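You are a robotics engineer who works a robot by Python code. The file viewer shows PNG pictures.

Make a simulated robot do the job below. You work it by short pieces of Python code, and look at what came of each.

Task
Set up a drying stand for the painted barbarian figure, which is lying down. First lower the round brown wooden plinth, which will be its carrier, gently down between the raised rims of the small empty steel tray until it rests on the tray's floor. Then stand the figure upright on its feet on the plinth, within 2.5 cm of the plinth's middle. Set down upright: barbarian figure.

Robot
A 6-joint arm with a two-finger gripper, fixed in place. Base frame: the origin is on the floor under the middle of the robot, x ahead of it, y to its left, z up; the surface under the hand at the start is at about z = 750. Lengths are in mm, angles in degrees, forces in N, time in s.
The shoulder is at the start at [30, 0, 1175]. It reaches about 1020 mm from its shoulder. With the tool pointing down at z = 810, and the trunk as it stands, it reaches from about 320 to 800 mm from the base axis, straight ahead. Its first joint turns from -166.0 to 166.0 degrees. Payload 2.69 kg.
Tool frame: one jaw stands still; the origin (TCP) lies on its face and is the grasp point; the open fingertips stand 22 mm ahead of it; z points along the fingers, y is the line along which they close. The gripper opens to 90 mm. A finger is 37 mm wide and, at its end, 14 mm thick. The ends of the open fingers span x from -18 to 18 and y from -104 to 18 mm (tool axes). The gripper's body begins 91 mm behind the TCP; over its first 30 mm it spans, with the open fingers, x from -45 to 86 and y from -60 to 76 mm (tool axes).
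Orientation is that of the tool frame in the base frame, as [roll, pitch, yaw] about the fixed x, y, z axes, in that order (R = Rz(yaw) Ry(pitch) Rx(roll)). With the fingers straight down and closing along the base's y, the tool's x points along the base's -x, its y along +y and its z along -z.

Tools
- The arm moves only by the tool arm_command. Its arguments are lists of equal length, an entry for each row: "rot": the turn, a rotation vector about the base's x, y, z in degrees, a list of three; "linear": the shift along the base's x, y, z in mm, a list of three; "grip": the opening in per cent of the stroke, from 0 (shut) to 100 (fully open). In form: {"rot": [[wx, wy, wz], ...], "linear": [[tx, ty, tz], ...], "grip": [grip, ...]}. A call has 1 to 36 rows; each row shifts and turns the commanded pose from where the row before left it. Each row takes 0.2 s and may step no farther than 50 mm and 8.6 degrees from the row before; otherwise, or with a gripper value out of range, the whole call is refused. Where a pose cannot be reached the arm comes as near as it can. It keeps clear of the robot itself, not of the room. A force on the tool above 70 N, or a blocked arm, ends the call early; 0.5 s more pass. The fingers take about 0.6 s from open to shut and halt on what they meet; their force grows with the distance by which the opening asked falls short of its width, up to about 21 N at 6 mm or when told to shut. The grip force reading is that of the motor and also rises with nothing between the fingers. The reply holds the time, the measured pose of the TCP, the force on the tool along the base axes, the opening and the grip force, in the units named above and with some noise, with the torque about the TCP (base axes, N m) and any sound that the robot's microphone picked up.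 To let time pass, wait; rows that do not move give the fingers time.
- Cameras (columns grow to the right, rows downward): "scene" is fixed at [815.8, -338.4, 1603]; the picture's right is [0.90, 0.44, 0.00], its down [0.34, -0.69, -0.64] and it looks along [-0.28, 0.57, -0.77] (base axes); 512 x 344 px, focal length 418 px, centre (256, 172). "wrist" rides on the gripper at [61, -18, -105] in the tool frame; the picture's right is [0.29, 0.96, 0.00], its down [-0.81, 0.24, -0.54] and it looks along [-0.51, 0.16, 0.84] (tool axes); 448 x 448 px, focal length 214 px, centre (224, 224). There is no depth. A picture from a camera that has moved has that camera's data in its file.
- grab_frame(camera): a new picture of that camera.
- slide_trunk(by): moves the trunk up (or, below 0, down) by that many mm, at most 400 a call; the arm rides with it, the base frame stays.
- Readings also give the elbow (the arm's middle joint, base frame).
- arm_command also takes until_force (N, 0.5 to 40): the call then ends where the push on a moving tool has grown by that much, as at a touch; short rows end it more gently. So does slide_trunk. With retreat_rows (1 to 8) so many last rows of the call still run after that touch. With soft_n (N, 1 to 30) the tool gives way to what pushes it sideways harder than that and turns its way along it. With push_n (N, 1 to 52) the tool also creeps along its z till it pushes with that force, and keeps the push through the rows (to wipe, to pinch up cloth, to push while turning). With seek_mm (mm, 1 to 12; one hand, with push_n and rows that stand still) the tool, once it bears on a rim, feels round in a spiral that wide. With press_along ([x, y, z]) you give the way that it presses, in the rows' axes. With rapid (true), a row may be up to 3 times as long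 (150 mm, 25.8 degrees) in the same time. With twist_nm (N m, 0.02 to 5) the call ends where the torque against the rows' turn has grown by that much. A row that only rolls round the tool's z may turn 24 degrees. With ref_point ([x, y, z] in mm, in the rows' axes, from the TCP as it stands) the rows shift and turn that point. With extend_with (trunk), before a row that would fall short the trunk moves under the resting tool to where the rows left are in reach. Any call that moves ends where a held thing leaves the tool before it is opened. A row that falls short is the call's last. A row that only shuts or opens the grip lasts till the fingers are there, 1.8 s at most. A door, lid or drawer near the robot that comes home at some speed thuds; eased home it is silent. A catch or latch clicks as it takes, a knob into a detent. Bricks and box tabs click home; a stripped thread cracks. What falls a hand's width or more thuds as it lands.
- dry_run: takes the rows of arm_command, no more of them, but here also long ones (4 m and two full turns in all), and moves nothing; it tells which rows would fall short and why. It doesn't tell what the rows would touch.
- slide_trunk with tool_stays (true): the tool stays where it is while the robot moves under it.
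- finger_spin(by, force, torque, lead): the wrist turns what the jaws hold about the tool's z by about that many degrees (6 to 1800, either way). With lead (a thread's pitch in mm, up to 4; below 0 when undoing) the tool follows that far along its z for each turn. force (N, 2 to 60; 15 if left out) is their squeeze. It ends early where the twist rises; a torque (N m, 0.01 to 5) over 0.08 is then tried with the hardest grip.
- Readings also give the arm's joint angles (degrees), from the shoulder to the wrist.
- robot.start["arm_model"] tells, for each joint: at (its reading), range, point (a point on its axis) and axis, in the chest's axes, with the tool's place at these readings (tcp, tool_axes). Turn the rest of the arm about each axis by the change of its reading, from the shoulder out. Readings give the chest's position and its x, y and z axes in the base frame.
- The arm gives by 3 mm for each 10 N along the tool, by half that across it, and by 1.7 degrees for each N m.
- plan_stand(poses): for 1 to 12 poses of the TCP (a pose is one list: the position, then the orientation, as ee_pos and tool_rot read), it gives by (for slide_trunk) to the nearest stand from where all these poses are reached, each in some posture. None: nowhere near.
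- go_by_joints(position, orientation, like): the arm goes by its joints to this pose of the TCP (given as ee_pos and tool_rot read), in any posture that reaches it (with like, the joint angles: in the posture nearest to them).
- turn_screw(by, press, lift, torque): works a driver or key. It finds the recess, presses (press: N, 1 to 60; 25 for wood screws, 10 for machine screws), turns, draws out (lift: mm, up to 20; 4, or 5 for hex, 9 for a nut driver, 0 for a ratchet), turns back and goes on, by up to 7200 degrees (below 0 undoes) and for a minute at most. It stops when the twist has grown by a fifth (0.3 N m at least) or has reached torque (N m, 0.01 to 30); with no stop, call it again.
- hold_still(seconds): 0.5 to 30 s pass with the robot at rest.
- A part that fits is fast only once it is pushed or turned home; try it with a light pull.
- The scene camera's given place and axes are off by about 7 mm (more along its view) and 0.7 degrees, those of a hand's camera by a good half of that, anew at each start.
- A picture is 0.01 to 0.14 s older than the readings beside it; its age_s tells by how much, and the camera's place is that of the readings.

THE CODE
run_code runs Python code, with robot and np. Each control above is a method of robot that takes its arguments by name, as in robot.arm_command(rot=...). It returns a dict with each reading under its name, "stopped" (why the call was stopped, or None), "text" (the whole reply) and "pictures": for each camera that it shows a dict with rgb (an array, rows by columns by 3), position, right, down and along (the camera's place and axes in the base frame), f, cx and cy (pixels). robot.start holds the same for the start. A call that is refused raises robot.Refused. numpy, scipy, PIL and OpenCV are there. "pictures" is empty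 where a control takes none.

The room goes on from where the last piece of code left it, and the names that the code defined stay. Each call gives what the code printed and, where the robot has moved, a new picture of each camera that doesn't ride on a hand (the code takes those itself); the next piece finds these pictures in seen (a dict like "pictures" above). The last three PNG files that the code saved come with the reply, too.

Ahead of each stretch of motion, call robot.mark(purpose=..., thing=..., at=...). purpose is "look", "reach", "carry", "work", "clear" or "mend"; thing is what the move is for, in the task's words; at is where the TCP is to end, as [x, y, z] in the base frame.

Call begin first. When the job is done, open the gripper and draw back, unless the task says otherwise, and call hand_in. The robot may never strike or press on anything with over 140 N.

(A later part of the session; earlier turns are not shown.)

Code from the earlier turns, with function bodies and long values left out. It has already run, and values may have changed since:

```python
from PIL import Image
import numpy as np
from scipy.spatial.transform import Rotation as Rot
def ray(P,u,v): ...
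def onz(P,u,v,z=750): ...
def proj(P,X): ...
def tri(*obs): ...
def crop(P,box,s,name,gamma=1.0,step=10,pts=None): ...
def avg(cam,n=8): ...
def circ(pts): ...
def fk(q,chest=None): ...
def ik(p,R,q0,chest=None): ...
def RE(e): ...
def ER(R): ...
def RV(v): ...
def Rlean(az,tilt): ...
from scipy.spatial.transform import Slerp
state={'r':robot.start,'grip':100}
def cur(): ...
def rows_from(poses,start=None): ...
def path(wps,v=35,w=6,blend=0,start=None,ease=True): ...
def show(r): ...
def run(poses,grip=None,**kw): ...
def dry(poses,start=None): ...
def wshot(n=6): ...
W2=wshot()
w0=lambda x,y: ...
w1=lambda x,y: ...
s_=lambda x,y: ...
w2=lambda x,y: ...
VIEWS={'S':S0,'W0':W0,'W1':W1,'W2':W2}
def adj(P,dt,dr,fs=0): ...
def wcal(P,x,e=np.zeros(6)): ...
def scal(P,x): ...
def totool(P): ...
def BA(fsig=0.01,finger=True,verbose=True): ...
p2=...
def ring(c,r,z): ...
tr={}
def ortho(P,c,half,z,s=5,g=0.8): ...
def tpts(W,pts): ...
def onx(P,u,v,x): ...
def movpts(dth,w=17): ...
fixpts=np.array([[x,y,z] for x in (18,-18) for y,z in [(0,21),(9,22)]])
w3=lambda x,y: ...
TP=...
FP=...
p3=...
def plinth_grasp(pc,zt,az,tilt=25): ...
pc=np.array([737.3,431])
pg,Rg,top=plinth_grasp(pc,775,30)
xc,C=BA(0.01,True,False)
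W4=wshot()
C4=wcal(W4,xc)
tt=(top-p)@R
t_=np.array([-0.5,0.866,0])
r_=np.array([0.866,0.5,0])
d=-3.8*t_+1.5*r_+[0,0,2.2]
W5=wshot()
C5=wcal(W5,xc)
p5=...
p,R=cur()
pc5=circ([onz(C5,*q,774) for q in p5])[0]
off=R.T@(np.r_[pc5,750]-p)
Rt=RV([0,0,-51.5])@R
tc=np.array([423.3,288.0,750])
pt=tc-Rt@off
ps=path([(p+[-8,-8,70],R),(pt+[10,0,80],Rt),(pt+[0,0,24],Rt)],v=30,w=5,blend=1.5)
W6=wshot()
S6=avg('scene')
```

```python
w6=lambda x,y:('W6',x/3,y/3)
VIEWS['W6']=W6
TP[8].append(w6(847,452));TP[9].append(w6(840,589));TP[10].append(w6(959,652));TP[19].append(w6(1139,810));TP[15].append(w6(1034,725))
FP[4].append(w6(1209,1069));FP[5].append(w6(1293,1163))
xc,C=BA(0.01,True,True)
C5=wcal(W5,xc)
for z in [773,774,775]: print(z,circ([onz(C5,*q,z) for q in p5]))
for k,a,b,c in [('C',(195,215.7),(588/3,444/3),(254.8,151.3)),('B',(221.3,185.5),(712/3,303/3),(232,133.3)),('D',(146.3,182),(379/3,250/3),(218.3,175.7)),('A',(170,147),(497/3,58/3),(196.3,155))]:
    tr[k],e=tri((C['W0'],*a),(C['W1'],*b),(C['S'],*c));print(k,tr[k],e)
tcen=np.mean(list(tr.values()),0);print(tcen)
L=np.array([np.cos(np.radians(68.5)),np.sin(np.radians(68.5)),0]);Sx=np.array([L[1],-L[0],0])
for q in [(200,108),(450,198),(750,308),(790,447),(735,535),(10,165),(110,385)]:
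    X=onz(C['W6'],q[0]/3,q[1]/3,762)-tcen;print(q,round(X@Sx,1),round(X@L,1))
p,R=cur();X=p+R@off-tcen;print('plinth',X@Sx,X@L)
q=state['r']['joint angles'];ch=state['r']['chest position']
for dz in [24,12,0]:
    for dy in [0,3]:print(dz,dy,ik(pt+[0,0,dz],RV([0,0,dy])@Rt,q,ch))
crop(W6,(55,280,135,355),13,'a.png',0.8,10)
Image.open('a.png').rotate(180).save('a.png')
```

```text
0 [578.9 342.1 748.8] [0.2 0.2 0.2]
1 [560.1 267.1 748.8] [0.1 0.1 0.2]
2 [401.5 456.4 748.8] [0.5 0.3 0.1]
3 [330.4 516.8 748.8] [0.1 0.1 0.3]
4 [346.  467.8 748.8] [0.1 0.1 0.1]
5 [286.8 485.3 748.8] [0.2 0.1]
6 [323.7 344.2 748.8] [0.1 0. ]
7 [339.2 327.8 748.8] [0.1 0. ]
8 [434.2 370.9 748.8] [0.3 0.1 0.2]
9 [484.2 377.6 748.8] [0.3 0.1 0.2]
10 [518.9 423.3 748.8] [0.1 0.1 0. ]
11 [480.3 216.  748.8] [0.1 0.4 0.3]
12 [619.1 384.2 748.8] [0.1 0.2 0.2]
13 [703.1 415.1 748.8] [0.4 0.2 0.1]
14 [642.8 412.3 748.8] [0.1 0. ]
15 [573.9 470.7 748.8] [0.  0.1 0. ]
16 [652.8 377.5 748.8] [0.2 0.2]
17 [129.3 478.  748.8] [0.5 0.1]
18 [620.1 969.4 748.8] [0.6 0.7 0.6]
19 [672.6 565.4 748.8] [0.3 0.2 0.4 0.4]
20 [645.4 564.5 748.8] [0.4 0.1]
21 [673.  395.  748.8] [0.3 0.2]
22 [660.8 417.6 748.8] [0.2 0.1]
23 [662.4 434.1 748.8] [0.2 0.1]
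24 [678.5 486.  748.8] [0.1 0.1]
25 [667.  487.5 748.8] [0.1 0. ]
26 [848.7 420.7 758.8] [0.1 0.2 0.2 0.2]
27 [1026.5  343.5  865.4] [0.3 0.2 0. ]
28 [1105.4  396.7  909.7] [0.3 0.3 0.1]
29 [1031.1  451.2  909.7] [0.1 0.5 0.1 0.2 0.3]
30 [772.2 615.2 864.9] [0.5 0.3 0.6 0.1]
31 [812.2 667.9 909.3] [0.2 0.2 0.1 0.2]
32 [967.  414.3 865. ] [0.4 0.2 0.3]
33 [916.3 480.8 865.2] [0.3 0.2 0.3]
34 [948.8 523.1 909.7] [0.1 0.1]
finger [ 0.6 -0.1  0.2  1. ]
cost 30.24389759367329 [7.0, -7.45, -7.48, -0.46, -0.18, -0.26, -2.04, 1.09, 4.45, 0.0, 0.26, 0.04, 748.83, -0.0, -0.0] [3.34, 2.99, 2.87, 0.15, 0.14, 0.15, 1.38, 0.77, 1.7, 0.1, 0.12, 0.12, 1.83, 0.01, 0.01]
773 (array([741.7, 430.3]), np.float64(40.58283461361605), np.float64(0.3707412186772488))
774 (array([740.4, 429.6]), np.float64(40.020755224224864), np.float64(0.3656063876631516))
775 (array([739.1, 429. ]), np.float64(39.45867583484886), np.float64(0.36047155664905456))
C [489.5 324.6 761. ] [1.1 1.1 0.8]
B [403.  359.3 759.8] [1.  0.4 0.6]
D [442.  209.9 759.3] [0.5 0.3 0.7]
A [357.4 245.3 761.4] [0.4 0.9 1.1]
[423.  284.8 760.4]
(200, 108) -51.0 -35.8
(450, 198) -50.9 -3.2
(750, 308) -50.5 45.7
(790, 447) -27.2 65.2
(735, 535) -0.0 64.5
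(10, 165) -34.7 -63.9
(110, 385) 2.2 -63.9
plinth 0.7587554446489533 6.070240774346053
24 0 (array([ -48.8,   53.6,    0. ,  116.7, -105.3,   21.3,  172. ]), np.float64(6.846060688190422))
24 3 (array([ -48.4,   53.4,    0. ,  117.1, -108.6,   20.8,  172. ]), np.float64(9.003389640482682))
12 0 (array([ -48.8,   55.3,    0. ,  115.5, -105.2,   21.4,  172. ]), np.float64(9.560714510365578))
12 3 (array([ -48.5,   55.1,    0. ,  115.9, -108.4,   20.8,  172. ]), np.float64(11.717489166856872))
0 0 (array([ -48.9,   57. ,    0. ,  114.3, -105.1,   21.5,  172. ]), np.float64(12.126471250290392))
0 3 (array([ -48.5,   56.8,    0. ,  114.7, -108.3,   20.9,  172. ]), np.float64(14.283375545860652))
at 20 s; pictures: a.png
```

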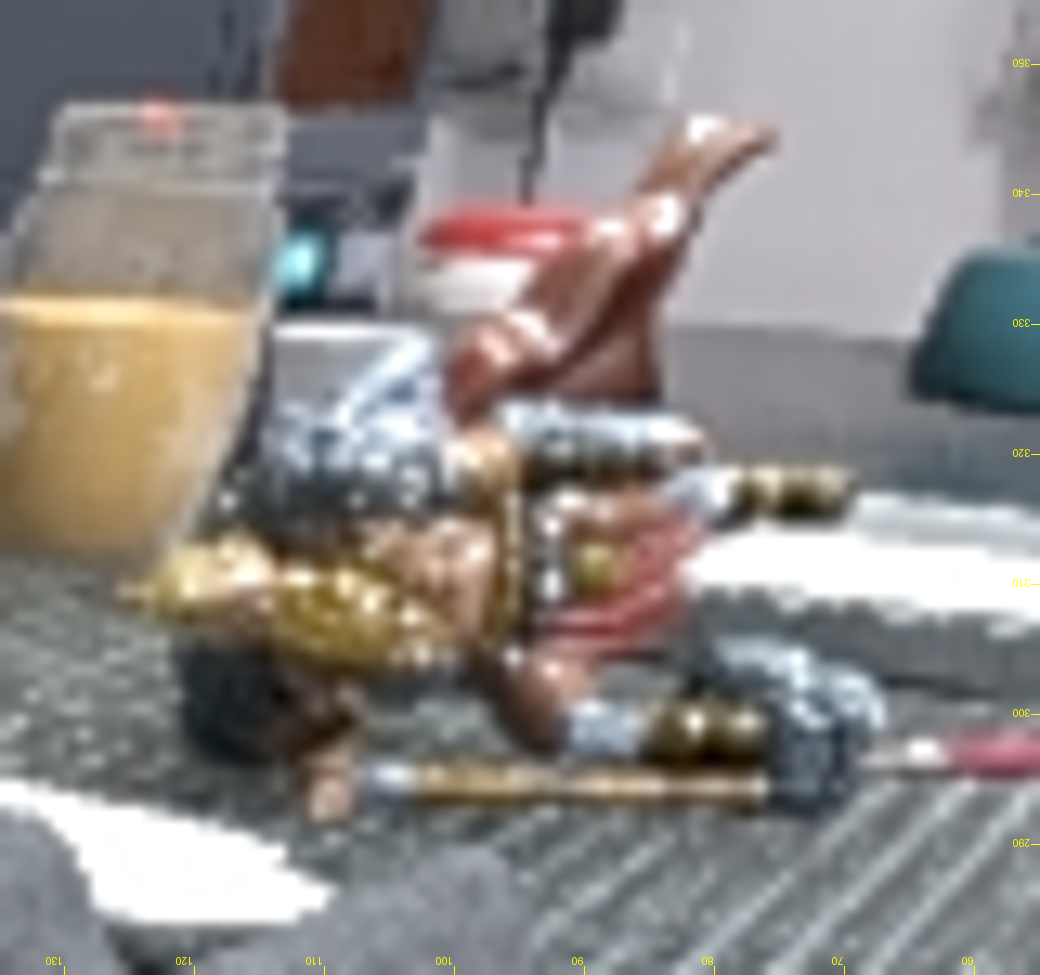

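```python
for dy in [-4,-6,-8,-10,-12]:
    Rn=RV([0,0,dy])@Rt;pn=tc+0.6*Sx+1.5*L-Rn@off
    m=(movpts(4.5)@Rn.T+pn-tcen);f=(fixpts@Rn.T+pn-tcen)
    print(dy,ik(pn,Rn,q,ch),dry([(pn,Rn)],start=(pt+[0,0,24],Rt)))
    if dy==-8:print(np.c_[m@L,m[:,2]],np.c_[f@L,f[:,2]])
```

```text
-4 (array([ -49. ,   57.3,    0. ,  113.3, -101.1,   22.1,  172. ]), np.float64(8.05644355972474)) would fall short: row 1 (row 1: joint 6 at its end (1 is at the shoulder); short by 25.0 mm and 4.0 degrees; another posture of the arm reaches the last pose; with extend_with the robot looks for a place from which the rows are in reach)
-6 (array([-49.1,  57.5,   0. , 112.9, -99.1,  22.4, 172. ]), np.float64(6.369618707303578)) every row is in reach
-8 (array([-49.1,  57.7,   0. , 112.6, -97.1,  22.8, 172. ]), np.float64(4.703845489872799)) every row is in reach
[[-19.8  30.1]
 [-26.3  15.1]
 [-33.8  -0.1]
 [-40.   -5. ]
 [-43.9  -6.2]
 [-52.   -0.1]
 [-52.5   8.1]
 [-24.1  44.5]
 [-30.6  29.5]
 [-38.1  14.2]
 [-44.3   9.3]
 [-48.2   8.1]
 [-56.3  14.3]
 [-56.7  22.4]] [[49.5 -5.3]
 [58.4 -5.1]
 [44.9  9.9]
 [53.9 10.1]]
-10 (array([-49.1,  57.8,   0. , 112.2, -95.2,  23.1, 172. ]), np.float64(3.0618201930910174)) every row is in reach
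-12 (array([-49.2,  58. ,   0. , 111.8, -93.2,  23.5, 172. ]), np.float64(1.4463137965747377)) every row is in reach
at 20 s; pictures: scene
```

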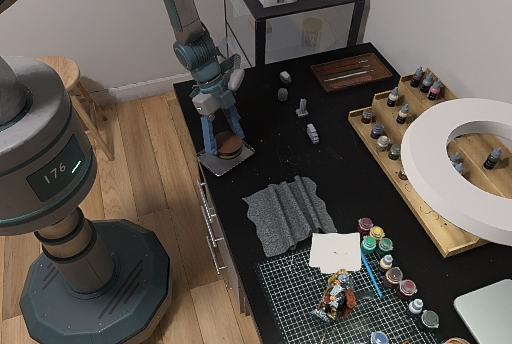

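```python
def run(poses,grip=None,start=None,**kw):
    lin,rot=rows_from(poses,start)
    g=[state['grip']]*len(lin) if grip is None else (list(grip) if hasattr(grip,'__len__') else [grip]*len(lin))
    r=robot.arm_command(rot=rot,linear=lin,grip=[float(x) for x in g],**kw);state['r']=r;state['grip']=g[-1];print(r['text']);return r
ps=[]
for h,fr in [(22,.3),(18.5,.65),(15,.9),(11.5,1),(8.5,1),(6,1),(4,1),(2.7,1),(1.5,1),(0.3,1),(-0.9,1),(-2.1,1),(-3.3,1),(-4.5,1)]:
    Rn=RV([0,0,-12*fr])@Rt;ps.append((tc+fr*(0.6*Sx-2*L)+[0,0,h]-Rn@off,Rn))
st=(pt+[0,0,24],Rt)
d=dry(ps,st);print(d)
if 'every' in d:
    robot.mark(purpose='carry',thing='round brown wooden plinth',at=ps[8][0].tolist())
    run(ps,start=st,until_force=2.5)
    p,R=cur();X=p+R@off-tcen;print('plinth',X@Sx,X@L,(p+R@off)[2])
    W7=wshot();S7=avg('scene')
    crop(W7,(0,0,448,448),3,'a.png',0.8,20,pts=p5)
    crop(S7,(170,90,290,200),9,'b.png',0.8,10)
```

```text
every row is in reach
t: 23.2
ee_pos: [439.1, 325.0, 782.6]
tool_rot: [172.5, 25.1, 146.6]
wrist_force: [0.7, 0.5, -1.0]
ft_torque: [0.04, -0.03, 0.0]
gripper_width: 76.9
grip_force: 19.1
joint angles: [-49.0, 57.2, 0.0, 112.9, -94.4, 23.7, 173.1]
elbow: [269.4, 272.5, 1360.5]
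joints allow a turn about the tool's z of: [0.0, -340.0]
trunk travel left (down, up): [-243.0, 297.0]
chest position: [3.4, 2.3, 1174.8]
chest axes: [[1.0, 0.0, -0.0025], [0.0, 1.0, -0.0023], [0.0025, 0.0023, 1.0]]
stopped in row 12: the force on the tool changed by as much as was asked; the commanded pose now lies on the row's line, as far along as the tool got
plinth 0.6605989078772645 2.0644327470433184 751.3698061168633
at 23 s; pictures: scene, a.png, b.png
```

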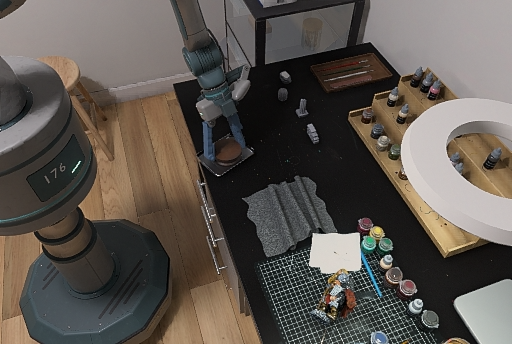

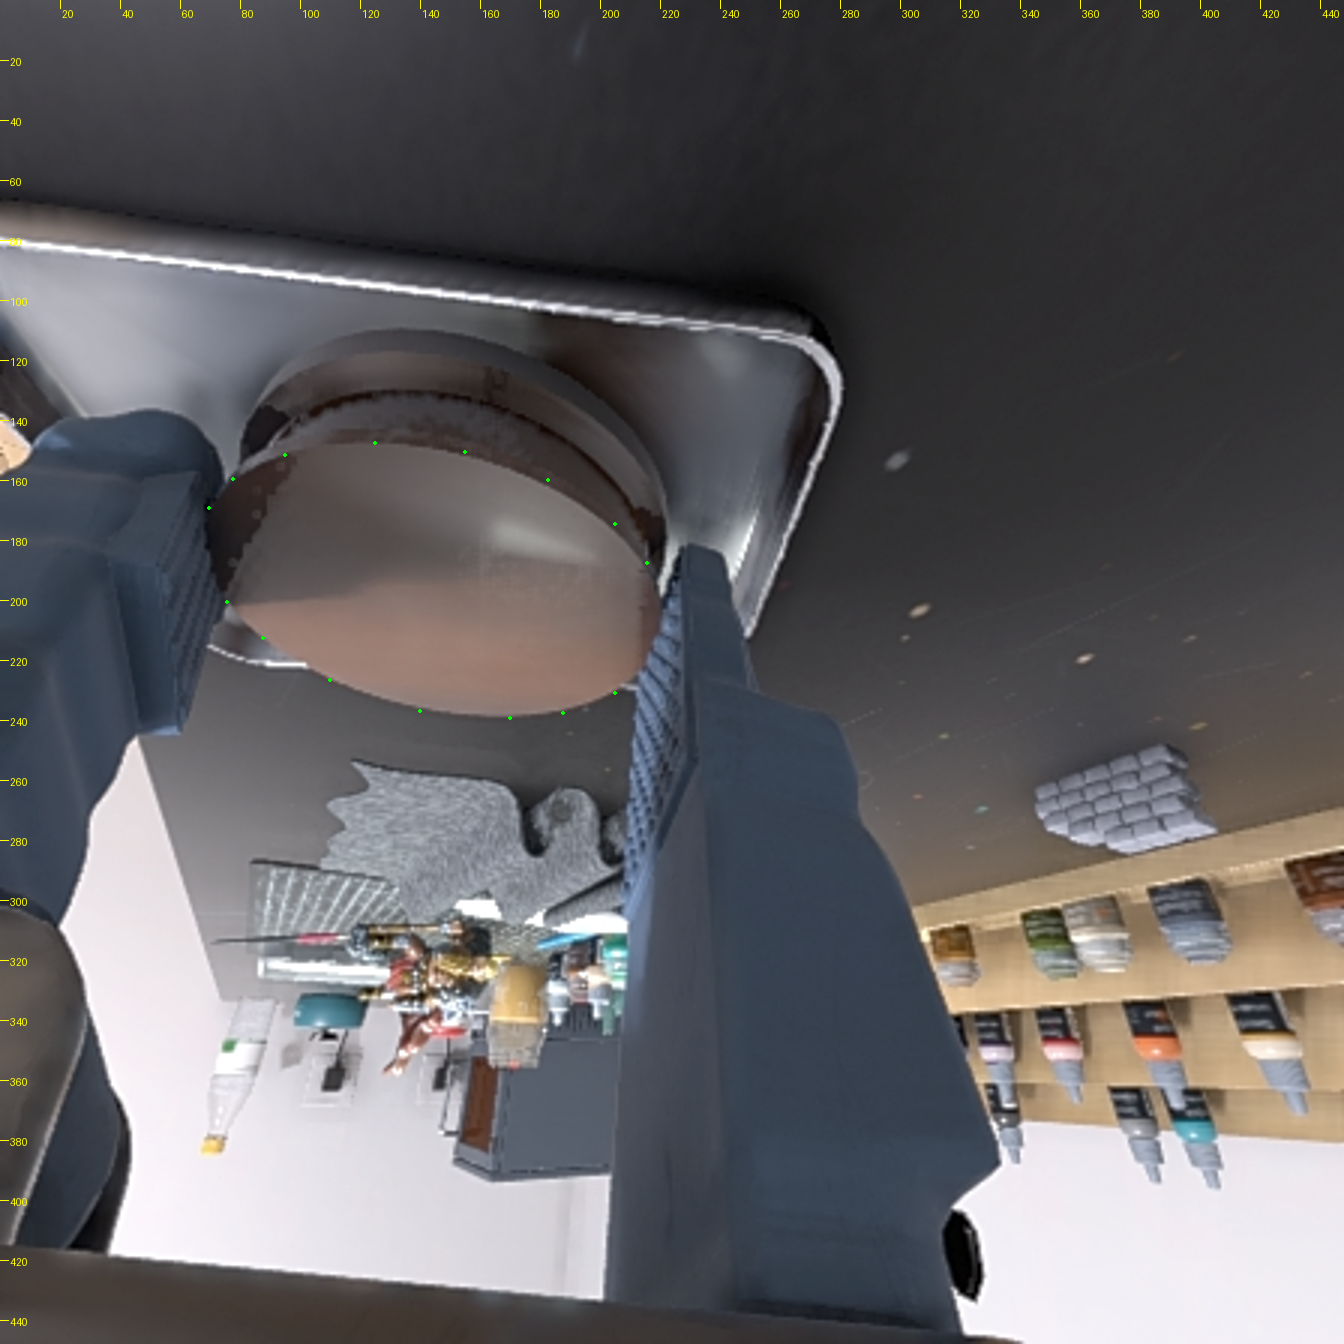

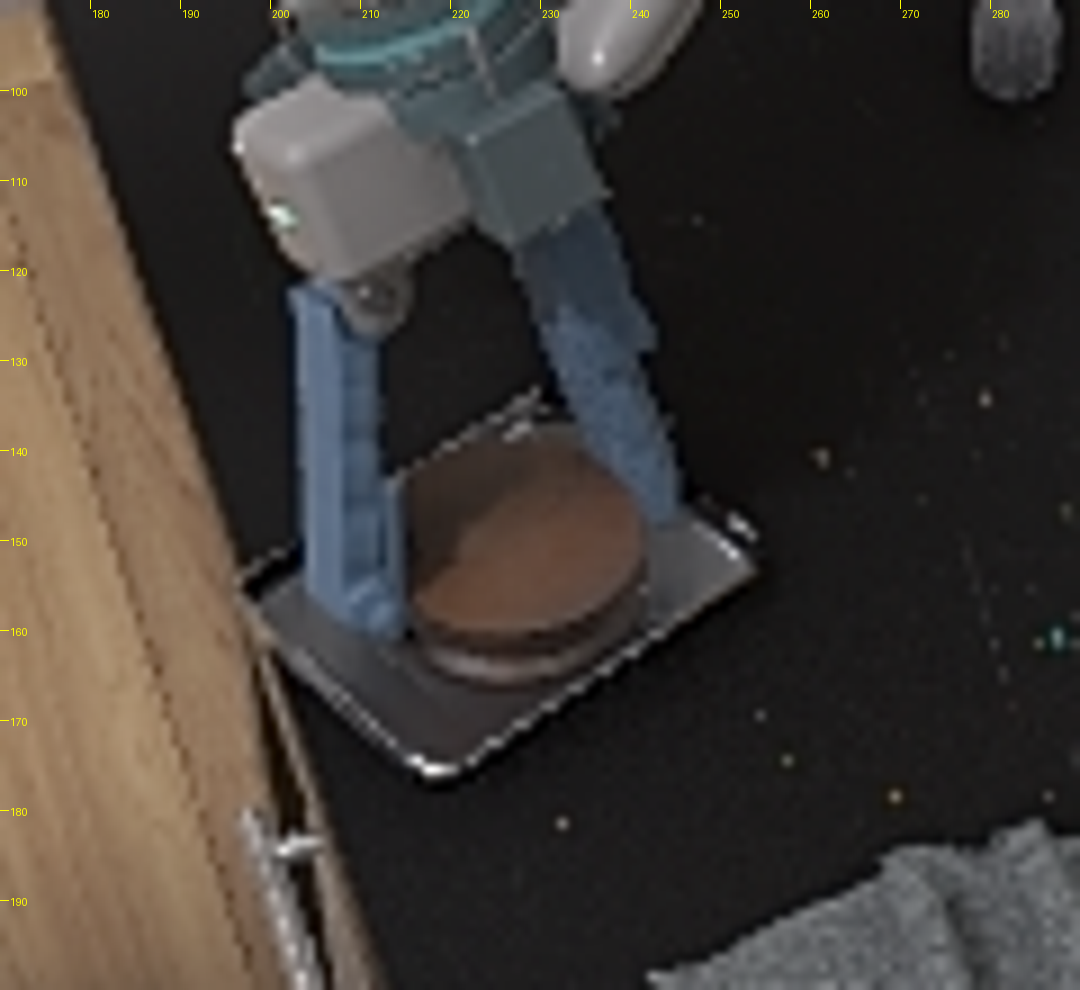

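```python
a6=lambda x,y:(C['W6'],135-x/13,355-y/13)
aS=lambda x,y:(C['S'],295+x/12,255+y/12)
a0=lambda x,y:(C['W0'],x/10,255+y/10)
K={'head':[aS(575,200),a0(820,412),a6(200,580)],'pauld':[aS(575,275),a0(685,475),a6(350,450)],'Lfoot':[aS(440,745),a0(375,395),a6(835,492)],'capetip':[aS(680,620),a0(305,637),a6(770,138)],
'Rhand':[aS(420,330),a0(803,272),a6(330,795)],'hammer':[aS(295,740),a0(465,255),a6(815,720)],'Lhand':[aS(450,517),a0(455,400),a6(690,440)],'elbow':[aS(505,335),a0(625,432),a6(470,460)],'beard':[aS(445,290),a0(735,345),a6(350,610)],'Rboot':[aS(325,610),a0(535,260),a6(700,725)]}
for k,v in K.items():print(k,*tri(*v),tri(*v[1:])[0])
ortho(C['S'],(830,50),160,755,3).save('a.png')
crop(W7,(105,295,185,365),13,'b.png',0.8,10)
Image.open('b.png').rotate(180).save('b.png')
print('glass',tri((C['W0'],47.5,352.5),a6(160,118)))
```

```text
head [814.   82.2 786.9] [0.6 0.5 0.3] [814.6  81.6 786.4]
pauld [819.3  59.1 807.1] [0.6 1.2 1.1] [823.9  56.9 805.4]
Lfoot [823.1 -25.  799.7] [2.8 1.6 3.7] [817.6 -22.8 801.1]
capetip [849.6 -11.1 850.4] [2.1 2.  3.6] [844.   -8.8 851.4]
Rhand [796.4  61.5 756.7] [1.5 0.5 2. ] [796.3  60.8 756.2]
hammer [802.  -21.1 767.4] [1.9 1.5 3.2] [798.7 -19.8 768.5]
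Lhand [811.4   6.1 808.2] [4.1 5.2 1.1] [806.8   6.6 808.8]
elbow [811.1  43.6 805.6] [1.  1.1 0.2] [809.7  43.8 805.9]
beard [799.7  59.8 783.1] [0.9 2.3 3.1] [797.7  61.3 784.2]
Rboot [798.3   0.1 768.1] [3.2 1.1 2.3] [799.   -2.2 766.9]
glass (array([1023. ,    6.9,  845.5]), array([0.5, 0.5]))
at 23 s; pictures: a.png, b.png
```

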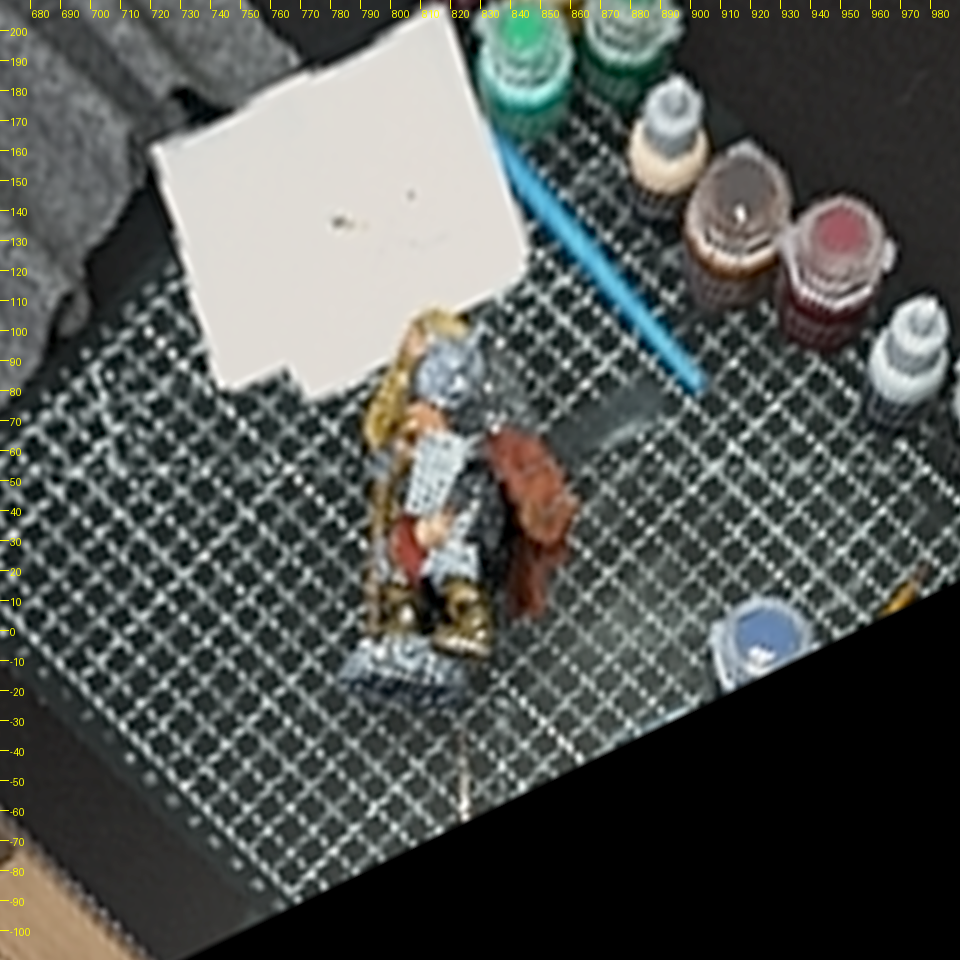

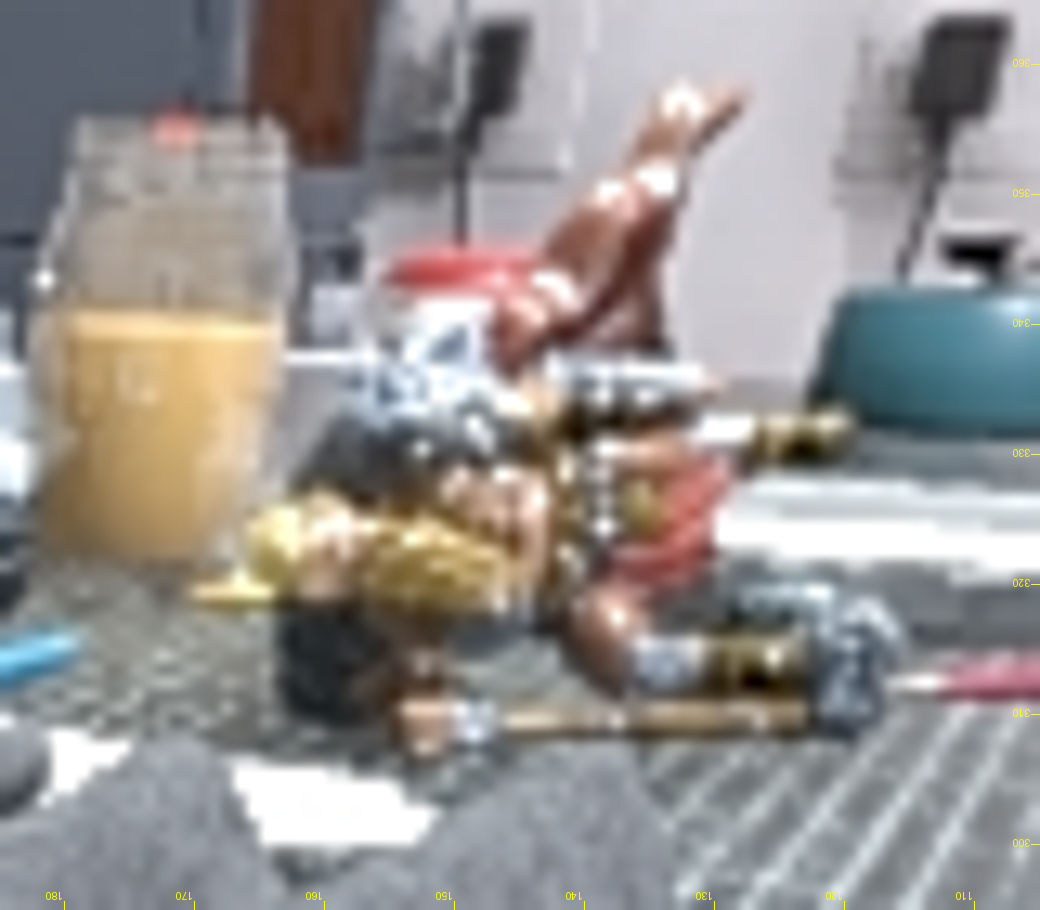

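```python
RB0=np.array([[0,-1,0],[-1,0,0],[0,0,-1.]]).T
def Rfig(head,out,yaw=0): return RV([0,0,yaw])@RV([0,-out,0])@RV([-head,0,0])@RB0
pf=np.array([795,50,785.])
for head,out in [(20,10),(25,10),(25,13),(25,16),(30,14)]:
    Rf=Rfig(head,out);print(head,out,Rf[:,2].round(2).tolist(),ik(pf,Rf,[-10,80,0,45,-40,40,-40]))
Rf=Rfig(25,13)
for yw in [0,-20,-40]:
    Rq=RV([0,0,yw])@RV([90,0,0])@Rf;print(yw,Rq[:,2].round(2).tolist(),ik(np.array([424,287,853])+Rq[:,1]*20,Rq,[-15,40,0,130,-50,-50,0]))
ph=pf-Rf[:,2]*85+Rf[:,1]*10
p,R=cur()
ps=path([(p+[0,0,55]+R[:,1]*3,R@RV([0,0,-4])),(ph,Rf)],v=32,w=7,blend=1.2)
q=state['r']['joint angles'];KP=np.array([tri(*v)[0] for v in K.values()]);T=totool(wcal(W2,xc))
for i,(a,b) in enumerate(ps):
    q,e=ik(a,b,q);print(i,a,q,round(e,1),proj(T,(KP[[0,2,5]]-a)@b).round().tolist())
```

```text
20 10 [0.16, -0.34, -0.93] (array([-10.3,  82.9,   0. ,  41.6, -27.4,  52.7, -61.6]), np.float64(4.4128380575501735e-12))
25 10 [0.16, -0.42, -0.89] (array([-11.7,  85.3,   0. ,  37.6, -32. ,  57.2, -58.3]), np.float64(4.823119994682708e-13))
25 13 [0.2, -0.42, -0.88] (array([-11.9,  82.9,   0. ,  43.4, -35.2,  52.2, -53.5]), np.float64(3.62647573463777e-13))
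25 16 [0.25, -0.42, -0.87] (array([-12.1,  81. ,   0. ,  48.3, -38.9,  47.8, -48.3]), np.float64(5.885791453014145e-13))
30 14 [0.21, -0.5, -0.84] (array([-13.3,  85. ,   0. ,  40.6, -40.2,  55.9, -49.3]), np.float64(2.0378245291982283e-13))
0 [0.2, 0.88, -0.42] (array([-14.1,  62.3,   0. , 130. , -58.5, -71.1, -11.6]), np.float64(3.4745561371149866e-13))
-20 [0.49, 0.76, -0.42] (array([-24.4,  63.8,   0. , 137. , -29.5, -82.9, -11.1]), np.float64(4.045307502322006e-12))
-40 [0.72, 0.55, -0.42] (array([-39.7,  64.5,   0. , 138.6,   2.4, -88.1,   1. ]), np.float64(2.5059622133016616e-13))
0 [439.4 325.5 793.2] [-49.   56.3   0.  112.5 -90.9  23.6 168.6] 0.0 [[159.0, 319.0], [120.0, 327.0], [119.0, 311.0]]
1 [440.4 326.1 813.7] [-48.9  53.5   0.  113.5 -87.   23.5 162.5] 0.0 [[156.0, 309.0], [116.0, 316.0], [116.0, 300.0]]
2 [449.3 320.7 832. ] [-47.5  51.1   0.  113.9 -82.2  23.  151.7] 0.0 [[145.0, 298.0], [103.0, 304.0], [104.0, 287.0]]
3 [464.6 309.9 839.4] [-44.9  50.2   0.  113.2 -77.9  21.9 138.9] 0.0 [[131.0, 291.0], [85.0, 294.0], [87.0, 276.0]]
4 [483.6 295.9 840.6] [-41.8  50.2   0.  111.7 -72.7  21.  123.9] 0.0 [[114.0, 284.0], [62.0, 283.0], [68.0, 264.0]]
5 [502.5 281.9 841.7] [-38.9  50.5   0.  109.8 -66.4  20.6 107.8] 0.0 [[98.0, 275.0], [40.0, 269.0], [49.0, 249.0]]
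6 [521.5 267.9 842.9] [-36.2  50.9   0.  107.5 -59.4  21.   91.5] 0.0 [[84.0, 265.0], [19.0, 252.0], [31.0, 231.0]]
7 [540.4 253.9 844. ] [-33.7  51.6   0.  105.  -52.8  22.1  75.5] 0.0 [[72.0, 252.0], [-1.0, 232.0], [17.0, 211.0]]
8 [559.4 239.9 845.2] [-31.4  52.4   0.  102.1 -47.1  23.7  60.7] 0.0 [[62.0, 239.0], [-18.0, 207.0], [5.0, 187.0]]
9 [578.3 225.9 846.3] [-29.2  53.3   0.   99.  -42.6  25.9  47.1] 0.0 [[55.0, 224.0], [-31.0, 180.0], [-2.0, 161.0]]
10 [597.3 211.9 847.5] [-27.3  54.5   0.   95.7 -39.2  28.3  34.7] 0.0 [[53.0, 208.0], [-39.0, 150.0], [-2.0, 134.0]]
11 [616.3 197.9 848.6] [-25.5  55.7   0.   92.2 -36.8  31.   23.5] 0.0 [[55.0, 193.0], [-40.0, 119.0], [4.0, 107.0]]
12 [635.2 183.9 849.8] [-23.9  57.2   0.   88.5 -35.2  33.8  13.1] 0.0 [[61.0, 180.0], [-32.0, 88.0], [17.0, 82.0]]
13 [654.2 169.9 850.9] [-22.4  58.7   0.   84.6 -34.3  36.7   3.3] 0.0 [[72.0, 169.0], [-15.0, 60.0], [38.0, 62.0]]
14 [673.1 155.9 852.1] [-21.   60.4   0.   80.6 -33.9  39.5  -6. ] 0.0 [[87.0, 162.0], [10.0, 38.0], [66.0, 48.0]]
15 [692.1 141.9 853.2] [-19.7  62.3   0.   76.3 -33.9  42.2 -14.9] 0.0 [[106.0, 160.0], [44.0, 24.0], [98.0, 42.0]]
16 [711.1 127.9 854.4] [-18.5  64.2   0.   71.9 -34.1  44.9 -23.6] 0.0 [[125.0, 162.0], [82.0, 19.0], [133.0, 44.0]]
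17 [730.  113.9 855.5] [-17.3  66.3   0.   67.3 -34.6  47.4 -32.2] 0.0 [[145.0, 170.0], [122.0, 25.0], [167.0, 54.0]]
18 [749.   99.9 856.7] [-16.2  68.5   0.   62.5 -35.1  49.8 -40.8] 0.0 [[164.0, 183.0], [161.0, 40.0], [198.0, 72.0]]
19 [761.6  90.6 857.4] [-15.5  70.1   0.   59.1 -35.6  51.3 -46.5] 0.0 [[175.0, 193.0], [185.0, 55.0], [216.0, 87.0]]
20 [767.9  85.9 857.8] [-15.2  71.    0.   57.4 -35.8  52.  -49.3] 0.0 [[180.0, 199.0], [196.0, 63.0], [224.0, 95.0]]
at 23 s; pictures: none, as the robot has not moved
```

```python
p,R=cur()
ph=pf-Rf[:,2]*85+Rf[:,1]*10
Rup=R@RV([0,0,-4]);pup=p+[0,0,60]+R[:,1]*2
Rm=Slerp([0,1],Rot.from_matrix([Rup,Rf]))(0.88).as_matrix()
pm=np.array([712,108,880.])
ps=[(p,R),(p,R),(p,R)]+path([(pup,Rup),(pm,Rm)],v=32,w=7,blend=1.2)
g=[92]*5+list(np.linspace(92,85,len(ps)-5))
d=dry(ps);print(len(ps),d)
if 'every' in d:
    robot.mark(purpose='clear',thing='round brown wooden plinth',at=pup.tolist())
    ps1=[(p,R),(p,R)]+path([(pup,Rup)],v=25)
    run(ps1,grip=92)
    W8=wshot();S8=avg('scene')
    crop(W8,(0,0,448,448),2,'b.png',0.8,20)
    crop(S8,(170,90,290,200),8,'c.png',0.8,10)
    if state['r']['stopped'] is None and state['r']['gripper_width']>81:
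        robot.mark(purpose='reach',thing='barbarian figure',at=pf.tolist())
        ps2=path([(pm,Rm)],v=32,w=7.5)
        run(ps2,grip=np.linspace(92,85,len(ps2)))
        W9=wshot();S9=avg('scene')
        crop(W9,(0,0,448,448),3,'a.png',0.8,20)
```

```text
23 every row is in reach
t: 25.2
ee_pos: [438.4, 326.4, 843.4]
tool_rot: [174.4, 25.6, 151.1]
wrist_force: [0.6, 0.7, -0.1]
ft_torque: [-0.02, 0.01, 0.02]
gripper_width: 82.7
grip_force: 0.0
joint angles: [-49.2, 48.9, 0.0, 116.0, -82.6, 23.9, 156.3]
elbow: [246.4, 255.1, 1411.5]
joints allow a turn about the tool's z of: [10.0, -330.0]
trunk travel left (down, up): [-243.0, 297.0]
chest position: [3.1, 2.1, 1174.8]
chest axes: [[1.0, 0.0, -0.0023], [0.0, 1.0, -0.0021], [0.0023, 0.0021, 1.0]]
t: 29.1
ee_pos: [712.0, 107.1, 878.6]
tool_rot: [-162.4, -17.6, -110.1]
wrist_force: [0.0, -0.4, -0.2]
ft_torque: [-0.02, -0.03, -0.02]
gripper_width: 76.7
grip_force: 0.1
joint angles: [-17.1, 60.7, 0.0, 74.9, -35.2, 45.7, -30.2]
elbow: [387.8, 110.1, 1338.7]
joints allow a turn about the tool's z of: [200.0, -140.0]
trunk travel left (down, up): [-243.0, 297.0]
chest position: [4.7, 1.9, 1173.7]
chest axes: [[1.0, 0.0, -0.004], [0.0, 1.0, -0.001], [0.004, 0.001, 1.0]]
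at 29 s; pictures: scene, b.png, c.png, a.png
```

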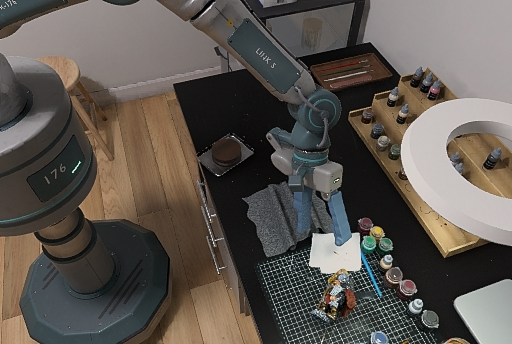

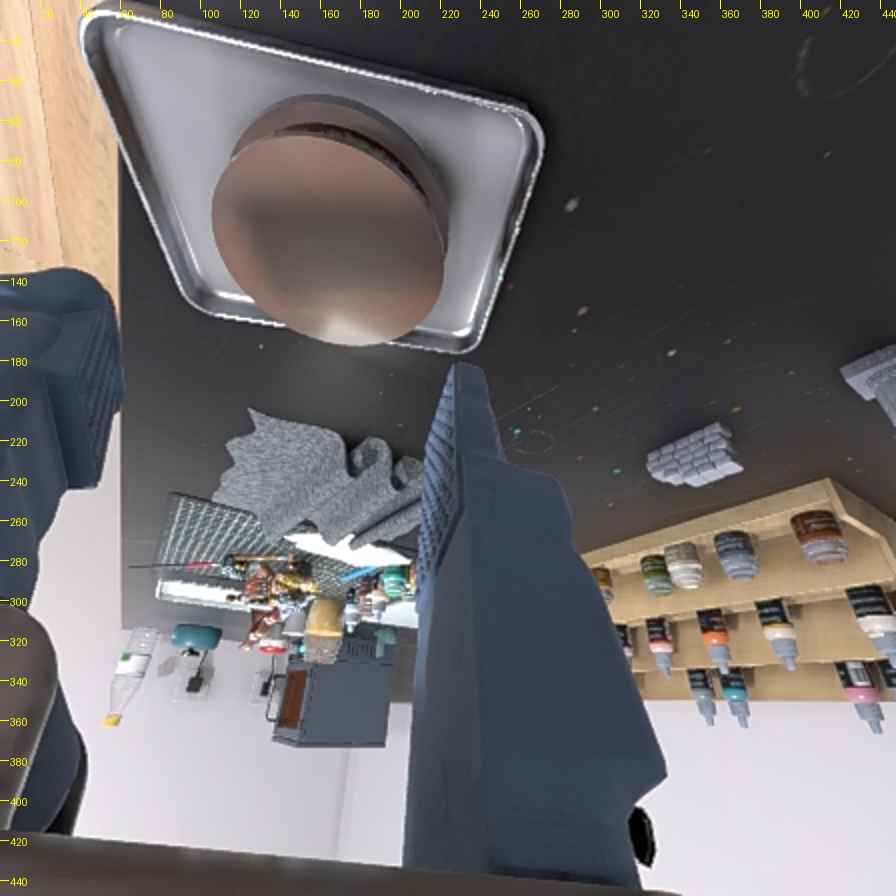

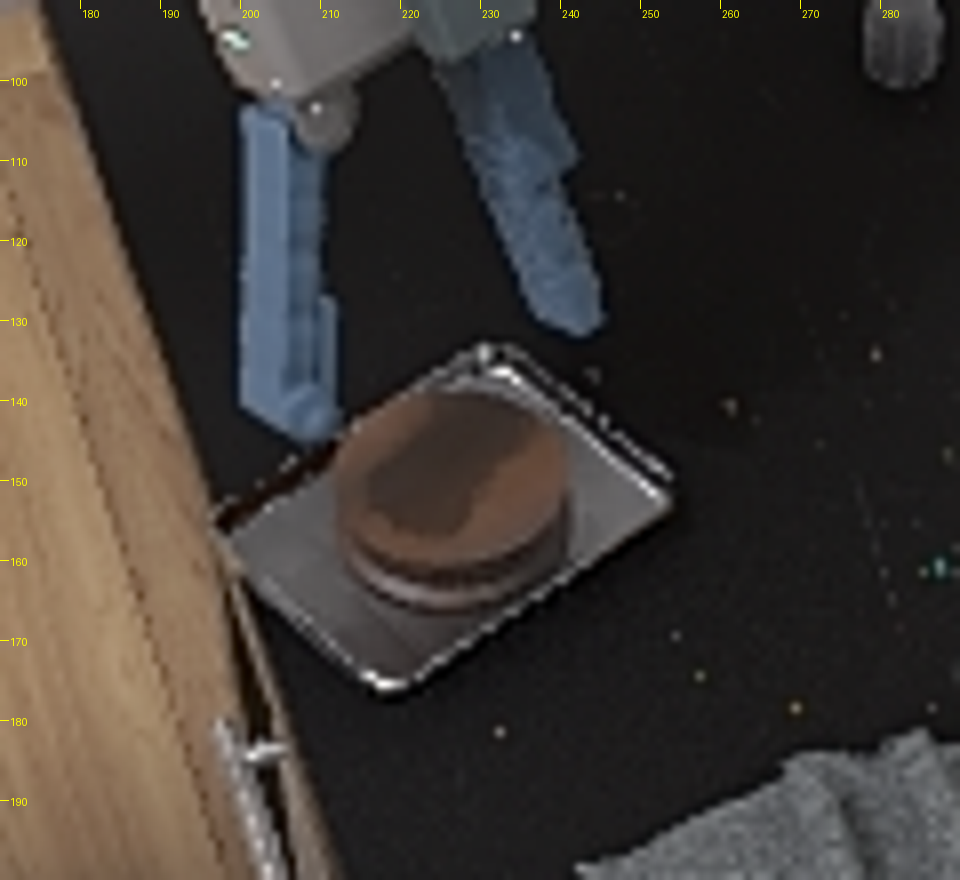

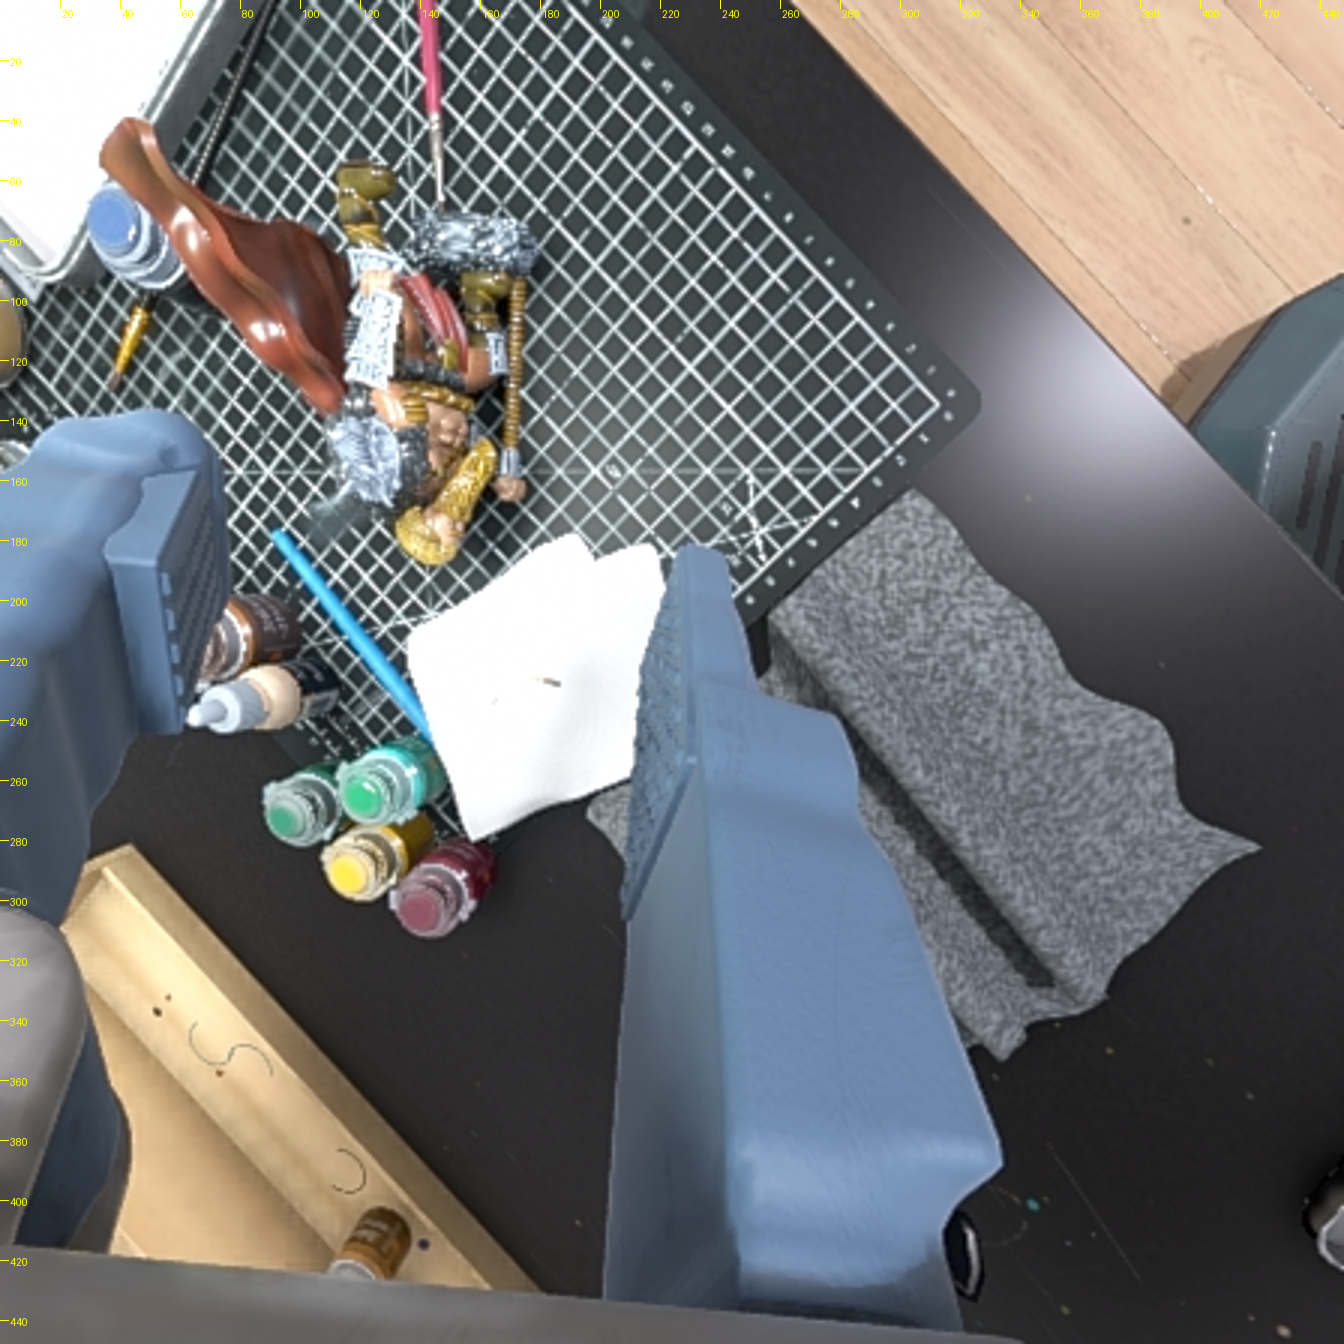

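```python
ph=np.array([768,80,862.])
run(path([(ph,Rf)],v=25))
W10=wshot(10);S10=avg('scene')
crop(W9,(25,30,195,200),7,'a.png',0.8,10)
crop(W10,(85,25,255,215),7,'b.png',0.8,10)
crop(S10,(290,230,390,335),10,'c.png',0.8,10)
```

```text
t: 30.6
ee_pos: [767.7, 78.5, 862.7]
tool_rot: [-165.9, -24.4, -95.9]
wrist_force: [0.6, -0.5, 0.3]
ft_torque: [-0.03, 0.02, -0.01]
gripper_width: 76.7
grip_force: 0.1
joint angles: [-14.6, 69.1, 0.0, 60.1, -36.5, 50.9, -49.0]
elbow: [411.4, 99.3, 1286.7]
joints allow a turn about the tool's z of: [220.0, -120.0]
trunk travel left (down, up): [-243.0, 297.0]
chest position: [5.1, 1.8, 1173.7]
chest axes: [[1.0, 0.0, -0.0043], [0.0, 1.0, -0.0009], [0.0043, 0.0009, 1.0]]
at 31 s; pictures: scene, a.png, b.png, c.png
```

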